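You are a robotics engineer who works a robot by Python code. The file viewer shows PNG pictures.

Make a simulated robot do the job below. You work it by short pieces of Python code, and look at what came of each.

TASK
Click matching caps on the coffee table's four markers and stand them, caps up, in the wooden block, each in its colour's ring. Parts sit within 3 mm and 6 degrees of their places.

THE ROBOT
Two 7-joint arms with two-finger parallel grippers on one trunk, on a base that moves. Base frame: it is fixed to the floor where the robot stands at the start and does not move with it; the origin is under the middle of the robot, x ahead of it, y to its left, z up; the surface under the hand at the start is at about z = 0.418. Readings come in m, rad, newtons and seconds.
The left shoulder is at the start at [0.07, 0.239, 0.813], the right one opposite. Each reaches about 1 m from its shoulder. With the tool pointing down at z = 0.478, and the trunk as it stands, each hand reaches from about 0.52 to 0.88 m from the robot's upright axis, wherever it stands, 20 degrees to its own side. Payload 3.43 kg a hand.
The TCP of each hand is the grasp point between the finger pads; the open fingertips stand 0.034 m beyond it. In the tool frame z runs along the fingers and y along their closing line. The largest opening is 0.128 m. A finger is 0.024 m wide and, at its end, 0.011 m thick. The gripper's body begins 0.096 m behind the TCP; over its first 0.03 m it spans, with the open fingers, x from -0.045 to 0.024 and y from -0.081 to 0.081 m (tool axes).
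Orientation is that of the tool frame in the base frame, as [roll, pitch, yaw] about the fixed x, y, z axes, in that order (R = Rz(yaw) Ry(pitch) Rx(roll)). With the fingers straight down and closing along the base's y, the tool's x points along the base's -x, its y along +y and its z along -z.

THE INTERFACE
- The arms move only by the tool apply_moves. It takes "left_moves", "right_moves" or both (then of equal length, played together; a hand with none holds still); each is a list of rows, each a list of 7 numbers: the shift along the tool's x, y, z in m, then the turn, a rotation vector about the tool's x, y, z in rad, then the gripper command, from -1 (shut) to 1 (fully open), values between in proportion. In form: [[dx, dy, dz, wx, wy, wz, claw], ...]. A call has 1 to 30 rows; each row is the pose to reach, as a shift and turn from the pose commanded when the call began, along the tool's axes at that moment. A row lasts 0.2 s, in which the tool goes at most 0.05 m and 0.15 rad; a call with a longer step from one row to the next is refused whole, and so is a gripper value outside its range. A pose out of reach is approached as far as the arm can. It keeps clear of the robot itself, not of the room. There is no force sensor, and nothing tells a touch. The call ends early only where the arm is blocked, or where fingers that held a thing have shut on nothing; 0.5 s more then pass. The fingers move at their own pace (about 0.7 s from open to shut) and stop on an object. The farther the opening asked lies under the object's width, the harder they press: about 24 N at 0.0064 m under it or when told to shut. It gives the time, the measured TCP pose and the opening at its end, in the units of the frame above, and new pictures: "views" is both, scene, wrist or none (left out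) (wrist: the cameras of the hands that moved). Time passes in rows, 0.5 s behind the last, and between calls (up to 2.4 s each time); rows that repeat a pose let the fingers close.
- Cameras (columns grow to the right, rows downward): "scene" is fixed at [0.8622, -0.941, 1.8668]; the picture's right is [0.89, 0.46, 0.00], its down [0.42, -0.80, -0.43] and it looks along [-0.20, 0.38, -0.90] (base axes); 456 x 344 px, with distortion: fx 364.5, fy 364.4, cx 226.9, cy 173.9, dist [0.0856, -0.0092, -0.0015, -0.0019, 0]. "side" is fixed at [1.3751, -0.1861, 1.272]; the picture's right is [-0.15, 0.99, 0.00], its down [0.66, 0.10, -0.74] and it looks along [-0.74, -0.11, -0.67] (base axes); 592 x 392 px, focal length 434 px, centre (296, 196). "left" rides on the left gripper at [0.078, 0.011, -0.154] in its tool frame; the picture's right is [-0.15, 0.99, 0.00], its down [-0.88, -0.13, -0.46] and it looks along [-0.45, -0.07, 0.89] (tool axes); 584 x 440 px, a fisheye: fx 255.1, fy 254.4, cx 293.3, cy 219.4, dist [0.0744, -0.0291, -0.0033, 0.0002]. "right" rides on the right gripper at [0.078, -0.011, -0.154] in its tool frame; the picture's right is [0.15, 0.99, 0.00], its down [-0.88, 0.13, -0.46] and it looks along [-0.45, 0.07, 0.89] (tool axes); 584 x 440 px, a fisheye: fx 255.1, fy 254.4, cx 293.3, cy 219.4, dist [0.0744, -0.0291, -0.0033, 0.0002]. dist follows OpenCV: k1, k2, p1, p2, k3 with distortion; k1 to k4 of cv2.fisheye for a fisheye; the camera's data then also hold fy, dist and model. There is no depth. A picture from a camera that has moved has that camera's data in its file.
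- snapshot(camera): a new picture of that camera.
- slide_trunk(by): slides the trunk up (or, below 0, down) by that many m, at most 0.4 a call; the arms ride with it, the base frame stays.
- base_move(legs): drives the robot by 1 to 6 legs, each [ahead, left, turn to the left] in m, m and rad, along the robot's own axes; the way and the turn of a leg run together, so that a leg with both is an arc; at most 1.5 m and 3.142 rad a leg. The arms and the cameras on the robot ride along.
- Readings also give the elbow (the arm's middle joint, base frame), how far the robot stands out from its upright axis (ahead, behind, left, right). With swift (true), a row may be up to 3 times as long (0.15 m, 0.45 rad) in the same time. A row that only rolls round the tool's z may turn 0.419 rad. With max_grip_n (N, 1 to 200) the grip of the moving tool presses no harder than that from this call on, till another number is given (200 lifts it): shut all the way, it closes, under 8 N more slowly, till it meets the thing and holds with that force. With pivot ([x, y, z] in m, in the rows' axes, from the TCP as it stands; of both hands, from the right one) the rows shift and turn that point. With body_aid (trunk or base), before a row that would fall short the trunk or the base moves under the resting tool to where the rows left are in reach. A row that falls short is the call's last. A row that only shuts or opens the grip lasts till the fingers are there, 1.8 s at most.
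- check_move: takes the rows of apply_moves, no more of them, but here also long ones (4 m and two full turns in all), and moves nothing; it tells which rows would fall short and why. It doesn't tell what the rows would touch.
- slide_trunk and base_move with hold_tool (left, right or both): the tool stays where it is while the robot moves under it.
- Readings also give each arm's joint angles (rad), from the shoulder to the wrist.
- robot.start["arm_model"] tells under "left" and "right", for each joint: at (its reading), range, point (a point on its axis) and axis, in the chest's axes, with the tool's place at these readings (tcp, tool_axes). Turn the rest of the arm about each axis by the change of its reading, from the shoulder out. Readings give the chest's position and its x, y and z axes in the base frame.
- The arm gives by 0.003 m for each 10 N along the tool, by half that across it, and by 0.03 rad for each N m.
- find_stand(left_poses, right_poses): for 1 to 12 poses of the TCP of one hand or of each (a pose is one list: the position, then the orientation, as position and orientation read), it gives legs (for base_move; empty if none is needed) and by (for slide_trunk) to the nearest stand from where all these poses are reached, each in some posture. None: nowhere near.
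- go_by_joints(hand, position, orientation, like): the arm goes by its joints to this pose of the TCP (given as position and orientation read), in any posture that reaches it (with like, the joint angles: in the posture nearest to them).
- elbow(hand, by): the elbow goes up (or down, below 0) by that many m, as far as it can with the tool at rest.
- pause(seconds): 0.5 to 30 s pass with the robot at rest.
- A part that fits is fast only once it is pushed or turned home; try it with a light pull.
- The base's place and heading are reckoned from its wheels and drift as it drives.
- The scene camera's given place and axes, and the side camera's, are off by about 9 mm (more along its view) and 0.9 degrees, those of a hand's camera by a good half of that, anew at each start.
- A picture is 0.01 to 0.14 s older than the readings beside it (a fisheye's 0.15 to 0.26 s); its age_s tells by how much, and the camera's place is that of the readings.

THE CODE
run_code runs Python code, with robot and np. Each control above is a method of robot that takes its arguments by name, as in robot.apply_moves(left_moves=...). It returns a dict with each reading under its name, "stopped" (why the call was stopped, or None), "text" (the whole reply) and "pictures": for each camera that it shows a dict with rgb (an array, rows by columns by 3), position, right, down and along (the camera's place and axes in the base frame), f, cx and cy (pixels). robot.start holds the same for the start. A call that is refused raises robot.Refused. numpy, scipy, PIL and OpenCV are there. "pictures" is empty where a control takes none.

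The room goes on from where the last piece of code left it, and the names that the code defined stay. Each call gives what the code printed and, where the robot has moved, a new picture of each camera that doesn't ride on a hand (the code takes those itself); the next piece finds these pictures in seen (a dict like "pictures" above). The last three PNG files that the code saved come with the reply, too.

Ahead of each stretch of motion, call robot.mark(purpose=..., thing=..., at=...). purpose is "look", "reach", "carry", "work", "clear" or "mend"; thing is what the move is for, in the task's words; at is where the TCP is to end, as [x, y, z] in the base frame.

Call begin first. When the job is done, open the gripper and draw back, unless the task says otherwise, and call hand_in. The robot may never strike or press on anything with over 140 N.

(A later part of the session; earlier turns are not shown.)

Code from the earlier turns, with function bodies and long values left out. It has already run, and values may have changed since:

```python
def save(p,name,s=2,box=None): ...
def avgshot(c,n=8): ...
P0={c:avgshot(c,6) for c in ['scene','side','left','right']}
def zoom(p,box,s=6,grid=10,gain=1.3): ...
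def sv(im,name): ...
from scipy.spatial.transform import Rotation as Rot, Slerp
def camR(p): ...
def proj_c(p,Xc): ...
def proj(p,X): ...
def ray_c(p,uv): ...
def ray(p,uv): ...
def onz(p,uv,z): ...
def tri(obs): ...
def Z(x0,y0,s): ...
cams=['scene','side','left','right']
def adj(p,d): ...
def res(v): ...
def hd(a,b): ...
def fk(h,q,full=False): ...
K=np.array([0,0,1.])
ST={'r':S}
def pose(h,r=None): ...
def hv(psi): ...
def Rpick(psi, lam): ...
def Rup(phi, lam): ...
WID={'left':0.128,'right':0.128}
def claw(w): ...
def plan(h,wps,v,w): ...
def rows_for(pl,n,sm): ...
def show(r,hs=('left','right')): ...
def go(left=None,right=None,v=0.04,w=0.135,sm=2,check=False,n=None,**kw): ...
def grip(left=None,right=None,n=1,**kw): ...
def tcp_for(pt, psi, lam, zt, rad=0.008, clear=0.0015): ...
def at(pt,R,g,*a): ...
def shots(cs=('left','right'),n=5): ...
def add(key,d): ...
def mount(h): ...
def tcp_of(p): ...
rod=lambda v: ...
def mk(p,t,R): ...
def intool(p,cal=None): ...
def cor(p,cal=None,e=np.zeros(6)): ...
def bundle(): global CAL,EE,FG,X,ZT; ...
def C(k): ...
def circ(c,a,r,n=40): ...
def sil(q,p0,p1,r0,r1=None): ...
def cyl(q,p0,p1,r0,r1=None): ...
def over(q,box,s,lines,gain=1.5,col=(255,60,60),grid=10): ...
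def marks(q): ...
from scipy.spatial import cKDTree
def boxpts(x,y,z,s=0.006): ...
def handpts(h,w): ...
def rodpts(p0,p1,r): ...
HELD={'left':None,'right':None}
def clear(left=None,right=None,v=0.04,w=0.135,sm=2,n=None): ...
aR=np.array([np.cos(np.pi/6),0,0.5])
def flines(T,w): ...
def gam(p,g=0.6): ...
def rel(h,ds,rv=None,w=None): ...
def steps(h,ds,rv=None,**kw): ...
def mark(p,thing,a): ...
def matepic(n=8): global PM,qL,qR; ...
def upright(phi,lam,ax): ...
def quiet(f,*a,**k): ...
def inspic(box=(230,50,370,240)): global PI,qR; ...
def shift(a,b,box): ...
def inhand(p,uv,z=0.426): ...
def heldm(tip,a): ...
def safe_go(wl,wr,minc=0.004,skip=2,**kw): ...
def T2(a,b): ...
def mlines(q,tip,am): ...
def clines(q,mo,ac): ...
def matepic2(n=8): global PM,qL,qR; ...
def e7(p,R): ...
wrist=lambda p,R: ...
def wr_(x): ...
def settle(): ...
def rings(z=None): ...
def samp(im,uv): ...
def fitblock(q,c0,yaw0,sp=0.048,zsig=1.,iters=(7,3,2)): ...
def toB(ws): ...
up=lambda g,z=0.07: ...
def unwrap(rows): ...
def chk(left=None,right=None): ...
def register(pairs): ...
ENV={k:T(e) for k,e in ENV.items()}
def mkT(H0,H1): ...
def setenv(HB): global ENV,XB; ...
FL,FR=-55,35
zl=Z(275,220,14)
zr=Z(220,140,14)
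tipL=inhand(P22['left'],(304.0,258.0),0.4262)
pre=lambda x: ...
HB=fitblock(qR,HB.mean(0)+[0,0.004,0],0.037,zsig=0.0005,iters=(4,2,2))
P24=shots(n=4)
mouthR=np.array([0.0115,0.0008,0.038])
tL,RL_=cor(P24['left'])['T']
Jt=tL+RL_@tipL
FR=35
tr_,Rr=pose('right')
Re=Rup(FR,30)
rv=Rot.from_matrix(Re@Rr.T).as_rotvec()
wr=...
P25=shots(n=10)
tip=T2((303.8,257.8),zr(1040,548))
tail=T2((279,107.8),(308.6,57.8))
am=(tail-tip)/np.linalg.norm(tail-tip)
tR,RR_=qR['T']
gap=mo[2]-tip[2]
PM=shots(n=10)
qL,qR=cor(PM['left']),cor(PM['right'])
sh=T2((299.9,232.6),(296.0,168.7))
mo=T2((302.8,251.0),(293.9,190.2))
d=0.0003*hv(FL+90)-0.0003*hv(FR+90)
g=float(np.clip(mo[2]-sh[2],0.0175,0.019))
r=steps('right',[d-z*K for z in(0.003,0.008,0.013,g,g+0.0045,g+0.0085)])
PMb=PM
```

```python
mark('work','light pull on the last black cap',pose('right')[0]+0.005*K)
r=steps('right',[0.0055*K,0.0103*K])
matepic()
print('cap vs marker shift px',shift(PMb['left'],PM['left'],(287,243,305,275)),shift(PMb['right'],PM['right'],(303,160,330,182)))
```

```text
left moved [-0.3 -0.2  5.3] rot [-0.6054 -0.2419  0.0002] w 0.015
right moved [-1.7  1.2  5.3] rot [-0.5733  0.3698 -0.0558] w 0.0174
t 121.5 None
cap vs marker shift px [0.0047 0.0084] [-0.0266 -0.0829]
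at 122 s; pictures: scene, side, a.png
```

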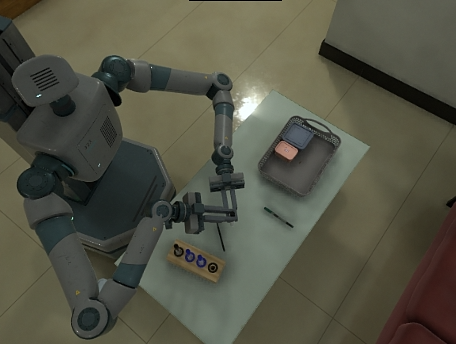

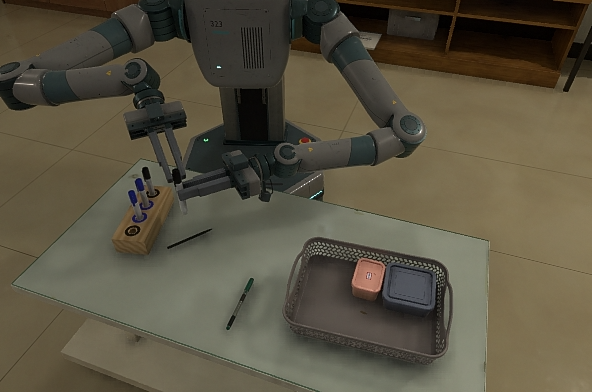

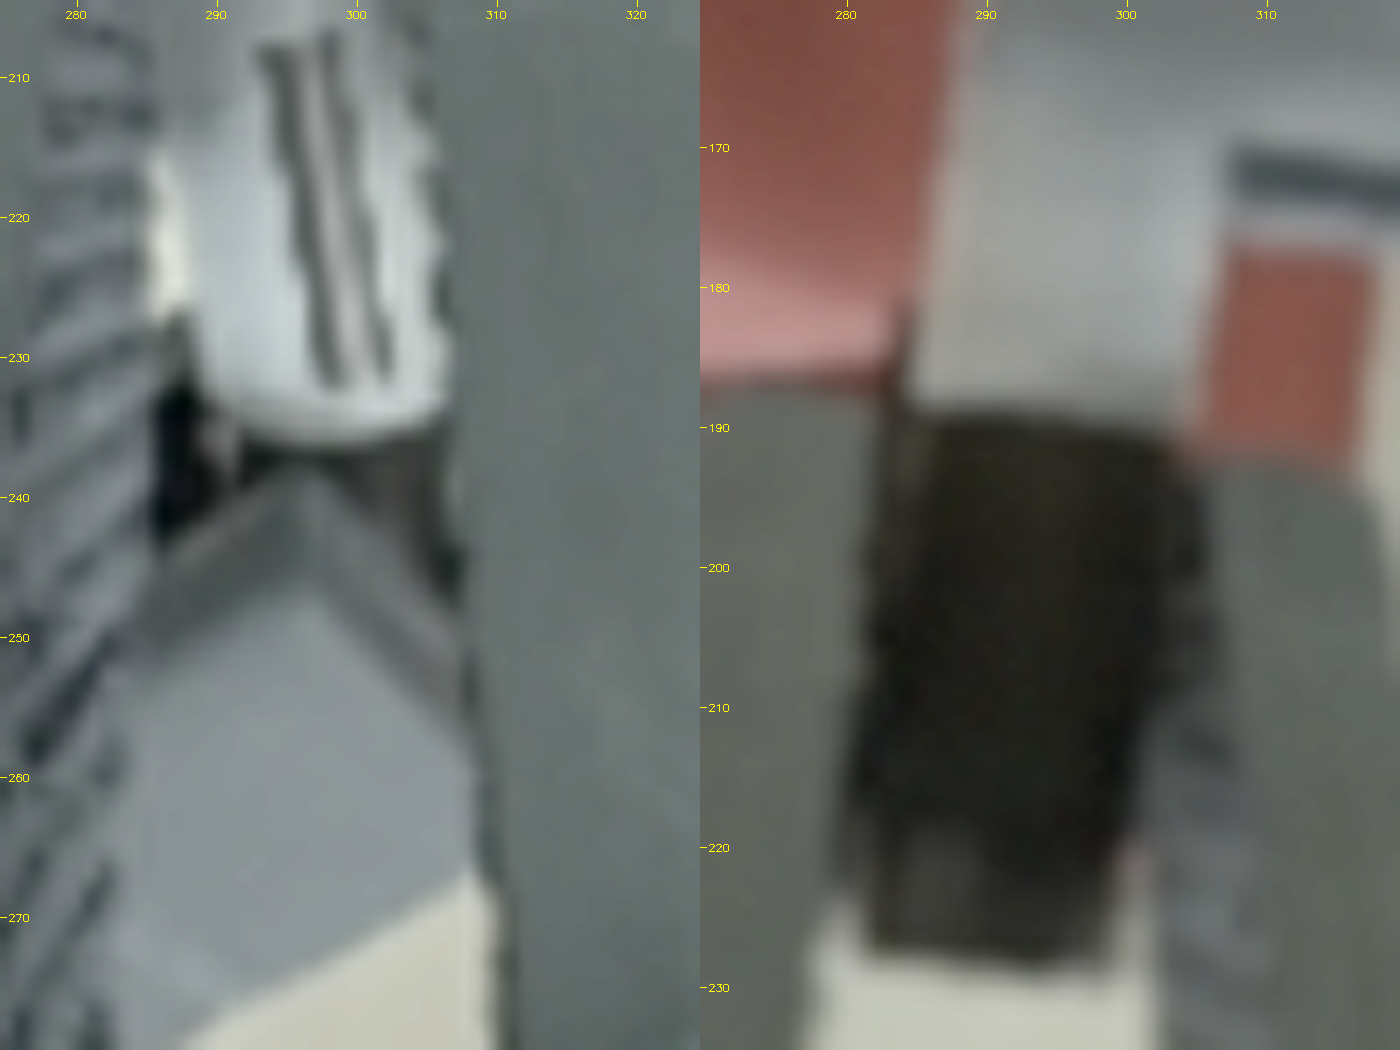

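```python
mark('clear','let go of the last capped marker (left hand)',pose('left')[0])
r=grip(left=0.045)
P26=shots(n=8); qL,qR=cor(P26['left']),cor(P26['right'])
sv(np.hstack([over(qL,(250,95,330,275),7,[]),over(qR,(260,60,340,240),7,[],gain=1.3)]),'b.png')
```

```text
t 122.8 stopped None chest [0.0228, -0.5535, 0.8039]
  left [0.6524, -0.5276, 0.6189] [-1.297, 1.567, -2.257] w 0.0447 q [1.002, 0.625, -1.321, 1.943, -0.082, -0.175, 1.187] elb [0.3414, -0.048, 0.6126]
  right [0.6462, -0.5668, 0.678] [3.137, 1.05, -2.538] w 0.0174 q [1.377, 0.78, -1.351, 2.33, 0.593, -1.21, 1.155] elb [0.4728, -1.0191, 0.7484]
at 123 s; pictures: scene, side, b.png
```

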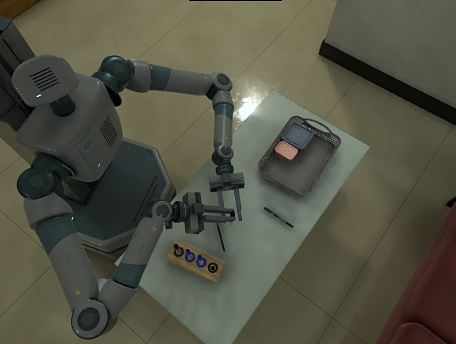

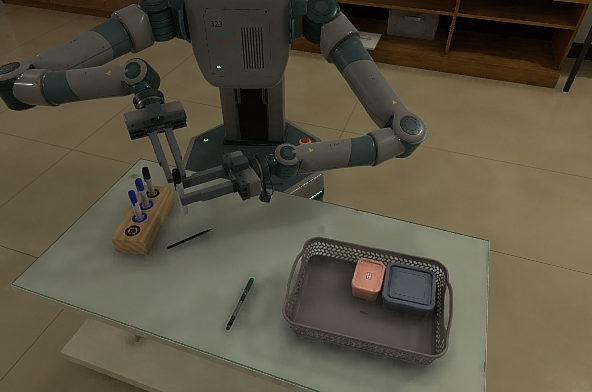

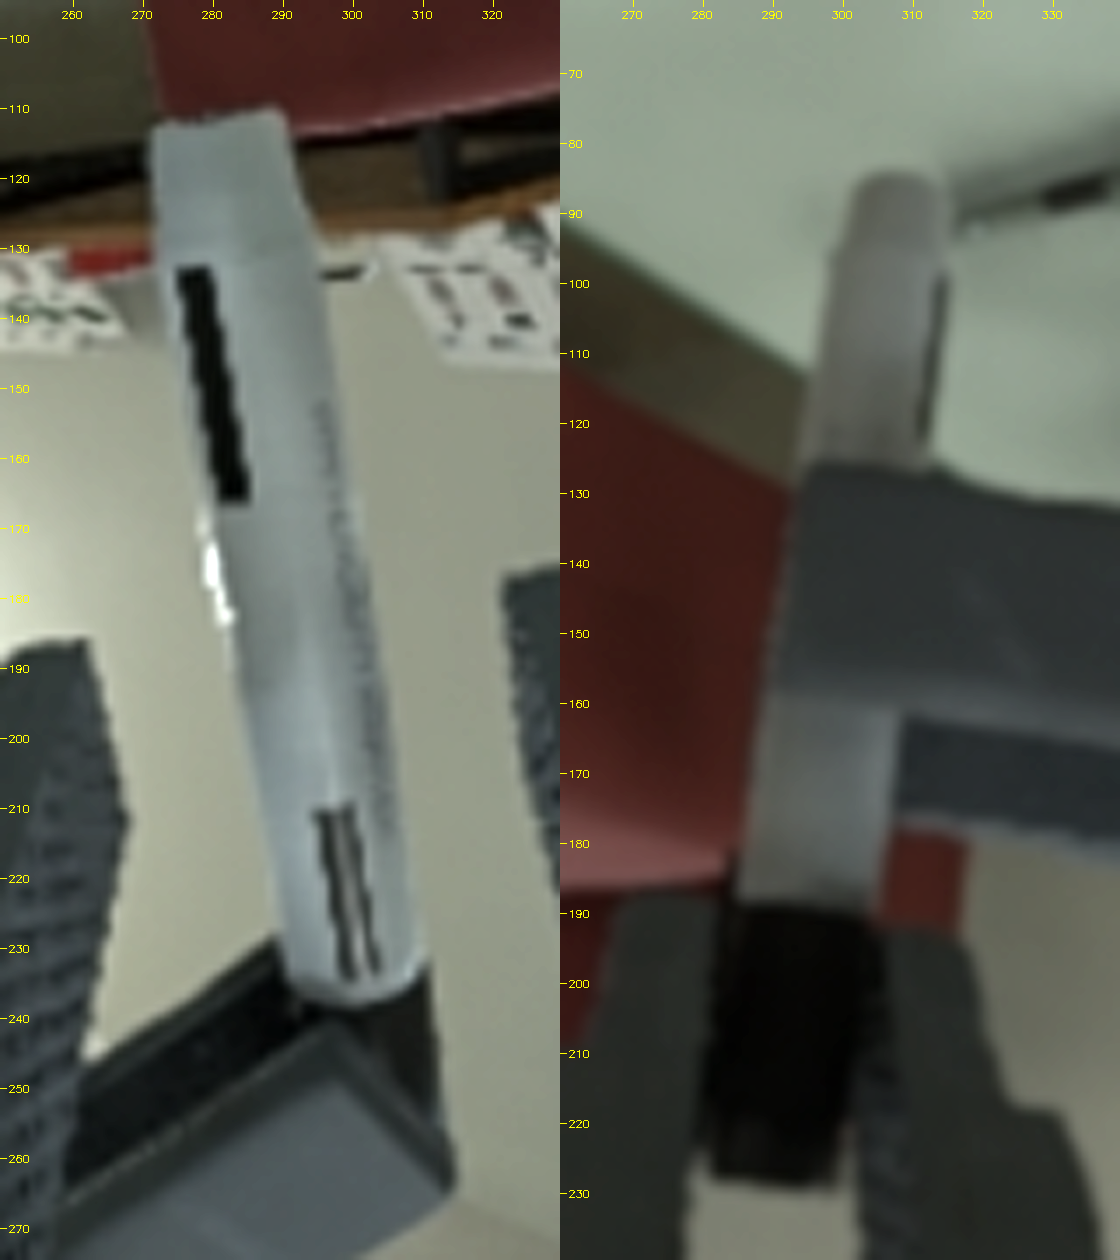

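```python
tail=T2((280.4,111.2),(308.3,87.8)); sh=T2((300.6,233.8),(294.3,190.2)); tR,RR_=qR['T']
fc=proj(qL,tR+RR_@np.array([.0116,.0092,.034]))[0]; print('finger corner model',fc,'seen (296.6,239.9)',np.linalg.norm(tail-sh))
tailR=RR_.T@(tail+0.0006*np.clip(fc[0]-296.6,-2,2)*hv(FR)-tR); axR=RR_.T@(tail-sh); axR/=np.linalg.norm(axR); print(tailR,axR,aR)
RI=upright(80,30,axR); HELD['left']=None; HELD['right']=rodpts(tailR,tailR-0.13*axR,.0085)
tl,Rl=pose('left'); tr_,Rr=pose('right')
te,_=at(HB[3]-0.04*K,RI,tailR)
for w_ in(0.0175,0.03): print('clearance to neighbour',w_,cKDTree(ENV['m3']).query(handpts('right',w_)@RI.T+te)[0].min())
wl=[(tl-0.04*hv(FL),Rl,0.05,0.018),(tl-0.10*hv(FL)+0.05*K,Rl,0.128,0.008)]
wr=[(tr_+0.012*hv(FL),Rr,None,0.006),at(HB[3]+[0.012,0.03,0.07],RI,tailR,None,0.025),at(HB[3]+0.04*K,RI,tailR,None,0.02),at(HB[3]+0.009*K,RI,tailR,None,0.012)]
mark('carry','last capped black marker to the far black ring',wr[-1][0])
r=safe_go(wl,wr); settle()
P27=shots(n=8); qL,qR=cor(P27['left']),cor(P27['right']); t,R=qR['T']; tl_=t+R@tailR; ax=R@axR
H=fitblock(qR,HB.mean(0),0.043); print('hole-tail',(H[3]-tl_)*1000,ax)
sv(over(qR,(240,30,480,240),5,[circ(tl_,ax,.0066)]+[circ(h,K,.0193) for h in H],gain=1.3),'a.png')
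sv(over(qL,(100,40,280,180),7,[circ(tl_,ax,.0066)]+[circ(h,K,.0193) for h in H]),'b.png')
```

```text
res [0.6341 0.7035] [ 0.102 -0.691]
  res [0.0441 0.1717] [-0.0676 -0.164 ]
finger corner model [297.3355 240.2856] seen (296.6,239.9) 0.09688776591927928
[0.094  0.0016 0.0858] [0.8642 0.0093 0.503 ] [0.866 0.    0.5  ]
clearance to neighbour 0.0175 0.01195965796629234
clearance to neighbour 0.03 0.006432010037644313
15 rows: every row is in reach
right-table [137, 137, 136, 134, 132, 129, 126, 124, 119, 109, 96, 83, 72, 63, 60]
right-block [133, 130, 124, 112, 99, 87, 78, 73, 68, 58, 45, 32, 21, 12, 9]
right-m3 [133, 131, 126, 119, 109, 93, 77, 62, 50, 40, 33, 30, 29, 25, 23]
hands [14, 20, 33, 49, 69, 89, 108, 130, 151, 168, 182, 193, 201, 208, 211]
left err mm [-0.1424 -3.1152  2.1   ] deg [-0.0481 -0.1176  0.1721]
right err mm [-0.2542  0.3147  0.2586] deg [-0.1657 -0.0915 -0.0693]
t 126.3 stopped None chest [0.0227, -0.553, 0.8024]
  left [0.5949, -0.4488, 0.671] [-0.704, 1.567, -1.661] w 0.1257 q [1.045, 0.881, -1.302, 2.173, 0.002, -0.164, 1.211] elb [0.2814, 0.0313, 0.6608]
  right [0.6607, -0.7323, 0.6015] [-3.119, 1.041, -1.727] w 0.0174 q [1.229, 1.166, -1.333, 1.798, 2.258, -0.777, -1.045] elb [0.3545, -1.1375, 0.743]
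fit n [20 23 31 41] rms 0.174 yaw 2.38 r [ 0.0192 -0.1367] sd [0.0001 0.0002 0.0001]
[[ 0.5219 -0.7111  0.4693]
 [ 0.5698 -0.7091  0.4693]
 [ 0.6178 -0.7071  0.4693]
 [ 0.6657 -0.7051  0.4693]]
hole-tail [ 0.8168  1.4753 -9.2294] [ 0.0009 -0.0022 -1.    ]
at 127 s; pictures: scene, side, a.png, b.png
```

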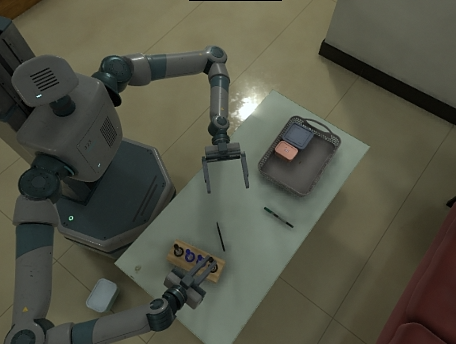

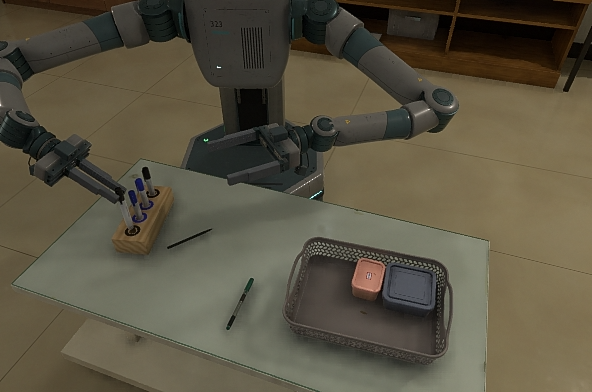

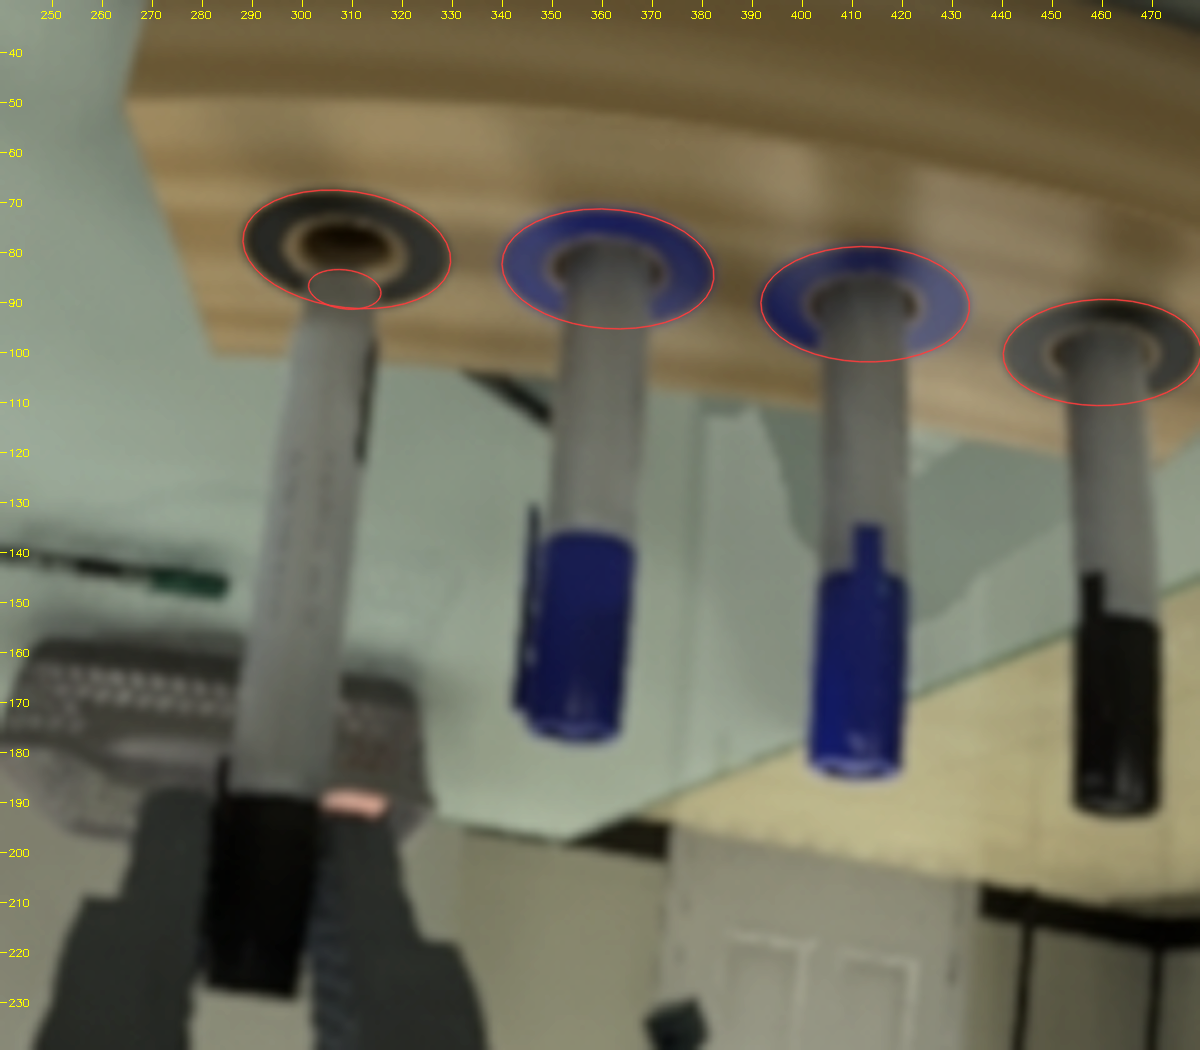

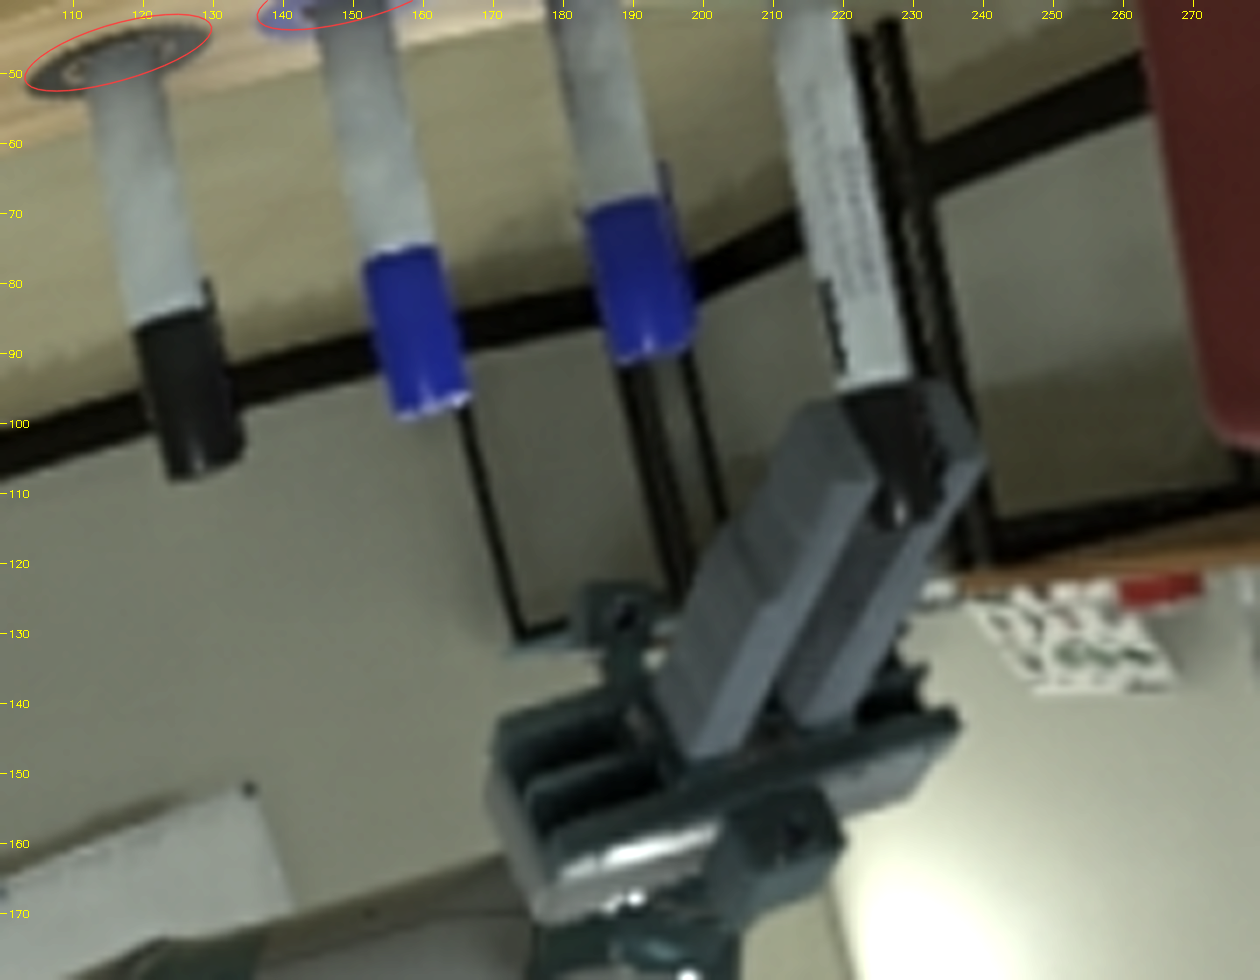

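```python
d=np.array([0.0007,0.0012,0])
mark('carry','last black marker into the far black ring',pose('right')[0]+d-0.05*K)
r=steps('right',[d-z*K for z in(0.003,0.008,0.014,0.022,0.031,0.040,0.047,0.0505)])
inspic((260,80,400,250)); H=fitblock(qR,H.mean(0),0.042); t,R=qR['T']; print('hole-tail',(H[3]-t-R@tailR)*1000)
```

```text
left moved [-0.1 -0.1  0. ] rot [ 0.1142 -0.0145  0.0573] w 0.1257
right moved [  2.8   0.7 -50.9] rot [0.2539 0.1344 0.0678] w 0.0174
t 128.9 None
tail [ 0.667  -0.7045  0.4279] [-0.0007  0.0012 -1.    ]
fit n [15 15 26 38] rms 0.162 yaw 2.52 r [ 0.0191 -0.1369] sd [0.0001 0.0002 0.0001]
[[ 0.5226 -0.7108  0.4674]
 [ 0.5705 -0.7087  0.4674]
 [ 0.6185 -0.7065  0.4674]
 [ 0.6665 -0.7044  0.4674]]
hole-tail [-0.5181  0.0236 39.5069]
at 129 s; pictures: scene, side, a.png
```

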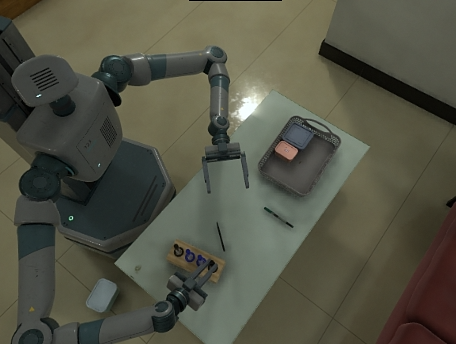

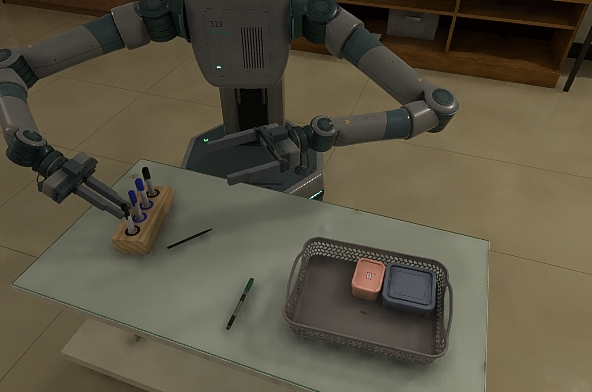

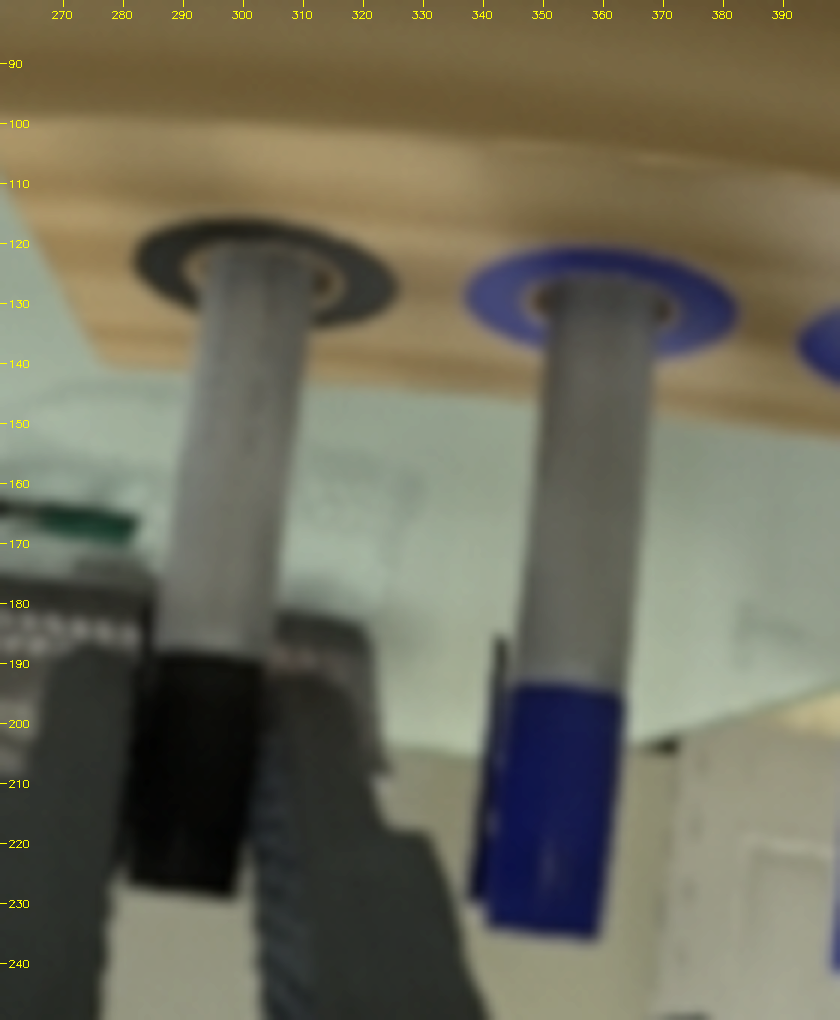

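```python
HB=H.copy(); FULL=[0,1,2,3]; setenv(HB); HELD['right']=None
t,R=pose('right'); end=t-0.09*R[:,2]+0.05*K
mark('clear','let go of the last marker and draw back',end)
r=grip(right=0.029)
r=safe_go(None,[(t-0.045*R[:,2]+0.025*K,R,0.029,0.02),(end,R,0.128,0.015)],minc=0.003); settle()
PF=shots(cams,n=8); qL,qR=cor(PF['left']),cor(PF['right'])
H=fitblock(qR,HB.mean(0),0.043)
def ml(q): return sum([cyl(q,h+0.057*K,h+0.089*K,.008) for h in H],[])
sv(over(qR,(270,50,490,190),7,ml(qR)),'a.png'); sv(over(qL,(90,5,260,125),8,ml(qL)),'b.png')
sv(np.hstack([zoom(P0['scene'],(70,80,380,344),2,grid=0),zoom(PF['scene'],(70,80,380,344),2,grid=0)]),'c.png')
for n,b in dict(block=(112,240,152,256),pencil=(172,222,204,246),pen=(222,272,260,334),basket=(305,240,455,365)).items(): print(n,shift(P0['side'],PF['side'],b))
print('floor box',shift(P0['scene'],PF['scene'],(82,274,120,314)))
```

```text
t 129.9 stopped None chest [0.0227, -0.553, 0.8026]
  left [0.5948, -0.4489, 0.6711] [-0.686, 1.568, -1.642] w 0.1257 q [1.044, 0.881, -1.302, 2.173, 0.002, -0.164, 1.211] elb [0.2807, 0.0321, 0.6619]
  right [0.6617, -0.7332, 0.5502] [-3.129, 1.045, -1.735] w 0.0288 q [1.154, 1.14, -1.363, 1.752, 2.292, -0.728, -1.161] elb [0.3521, -1.131, 0.7232]
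10 rows: every row is in reach
right-block [58, 69, 83, 97, 109, 119, 129, 140, 148, 151]
right-m2 [50, 53, 58, 60, 61, 59, 62, 69, 77, 79]
right-m3 [10, 11, 15, 24, 35, 45, 58, 71, 82, 86]
right-m4 [4, 6, 15, 30, 45, 61, 76, 92, 105, 109]
right err mm [0.0659 0.7012 1.0336] deg [-0.0229 -0.142   0.0387]
t 132.3 stopped None chest [0.0226, -0.5532, 0.8026]
  right [0.6496, -0.8075, 0.6467] [-3.122, 1.045, -1.728] w 0.1277 q [1.237, 1.286, -1.248, 1.759, 2.363, -0.944, -1.119] elb [0.3119, -1.1656, 0.7639]
fit n [ 7 22 36 40] rms 0.189 yaw 2.54 r [ 0.0189 -0.0584] sd [0.0001 0.0005 0.0004]
[[ 0.5228 -0.7118  0.4682]
 [ 0.5708 -0.7097  0.4682]
 [ 0.6187 -0.7076  0.4682]
 [ 0.6667 -0.7054  0.4682]]
block [0.0592 0.3656]
pencil [ 0.0947 -0.1066]
pen [-0.0829  0.1093]
basket [0.028  0.0152]
floor box [-0.0429  0.1801]
at 133 s; pictures: scene, side, a.png, b.png, c.png
```

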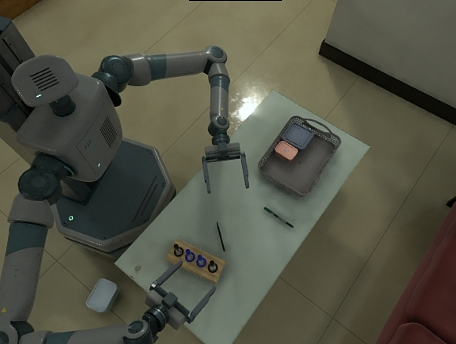

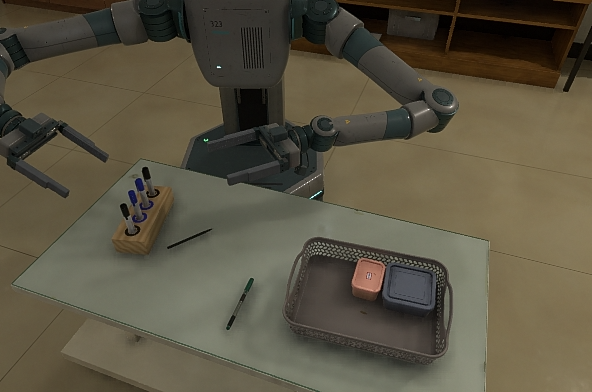

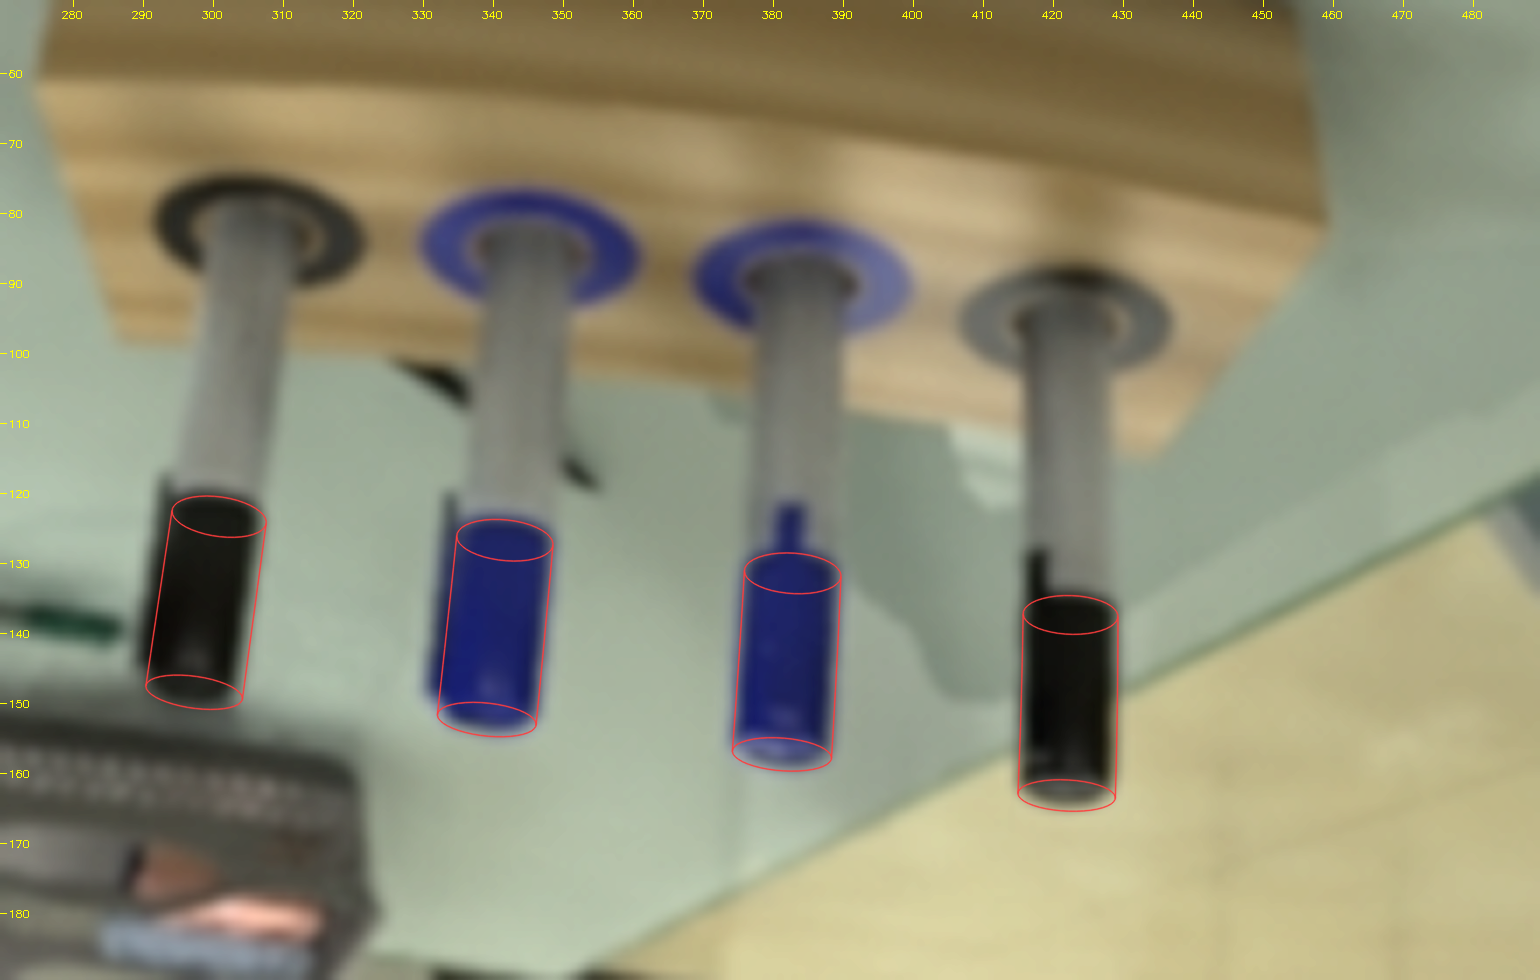

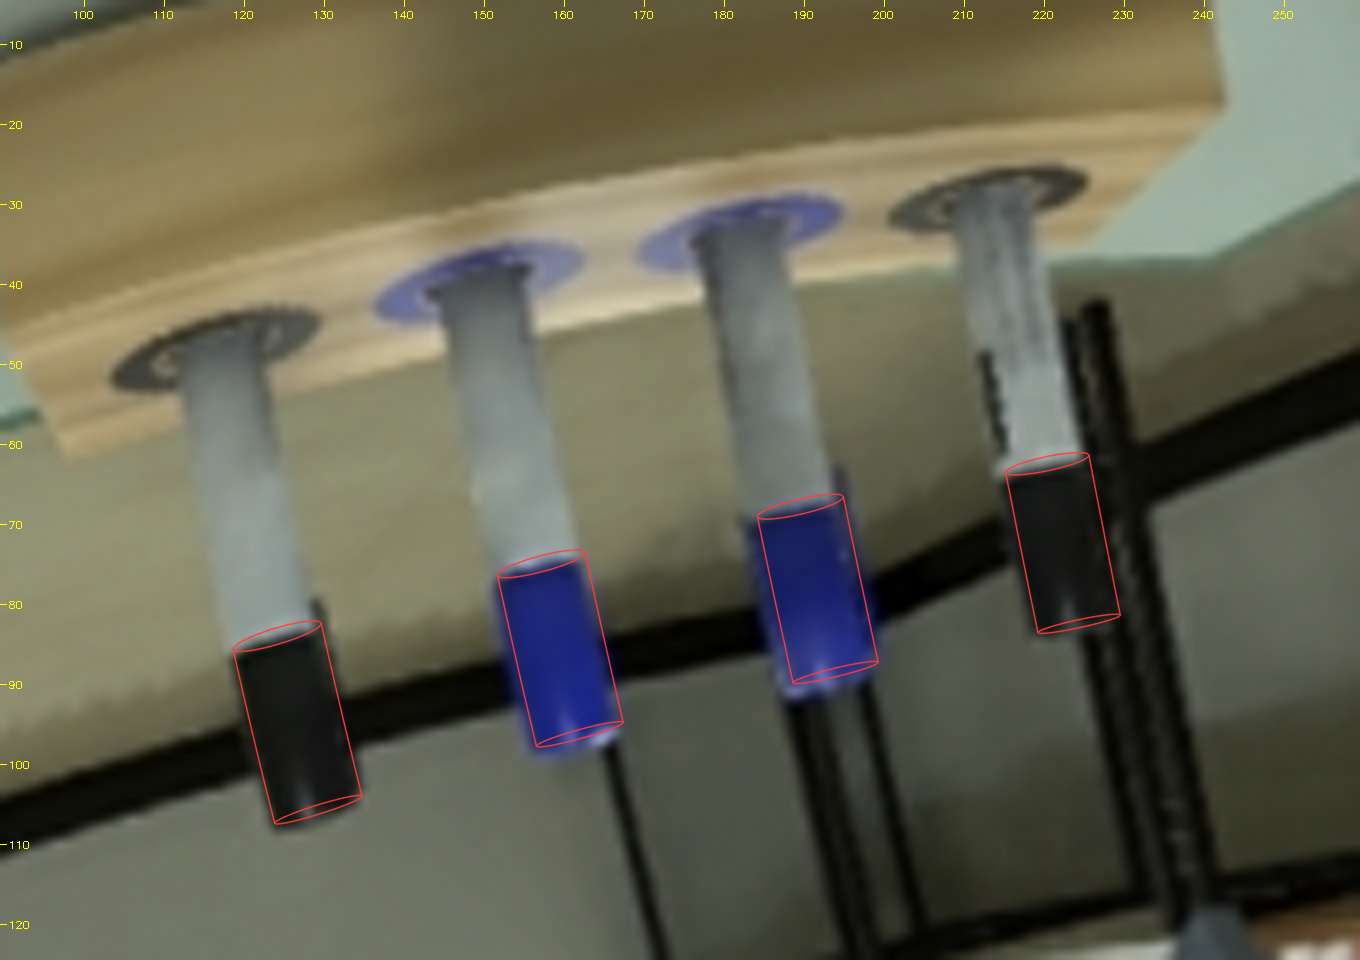

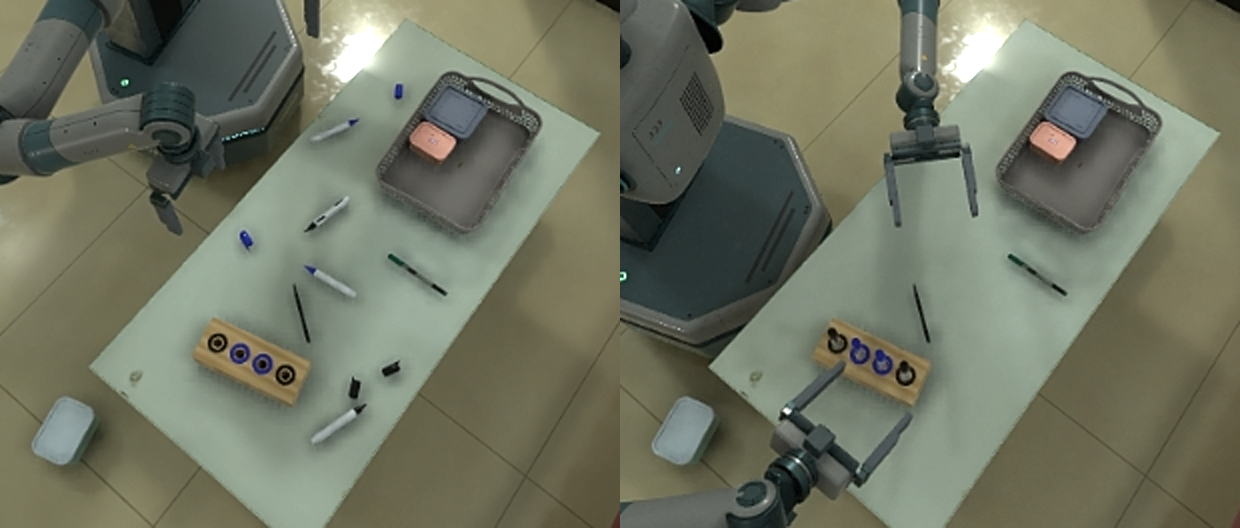

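Request:
hand_in()

```text
Handed in.
```

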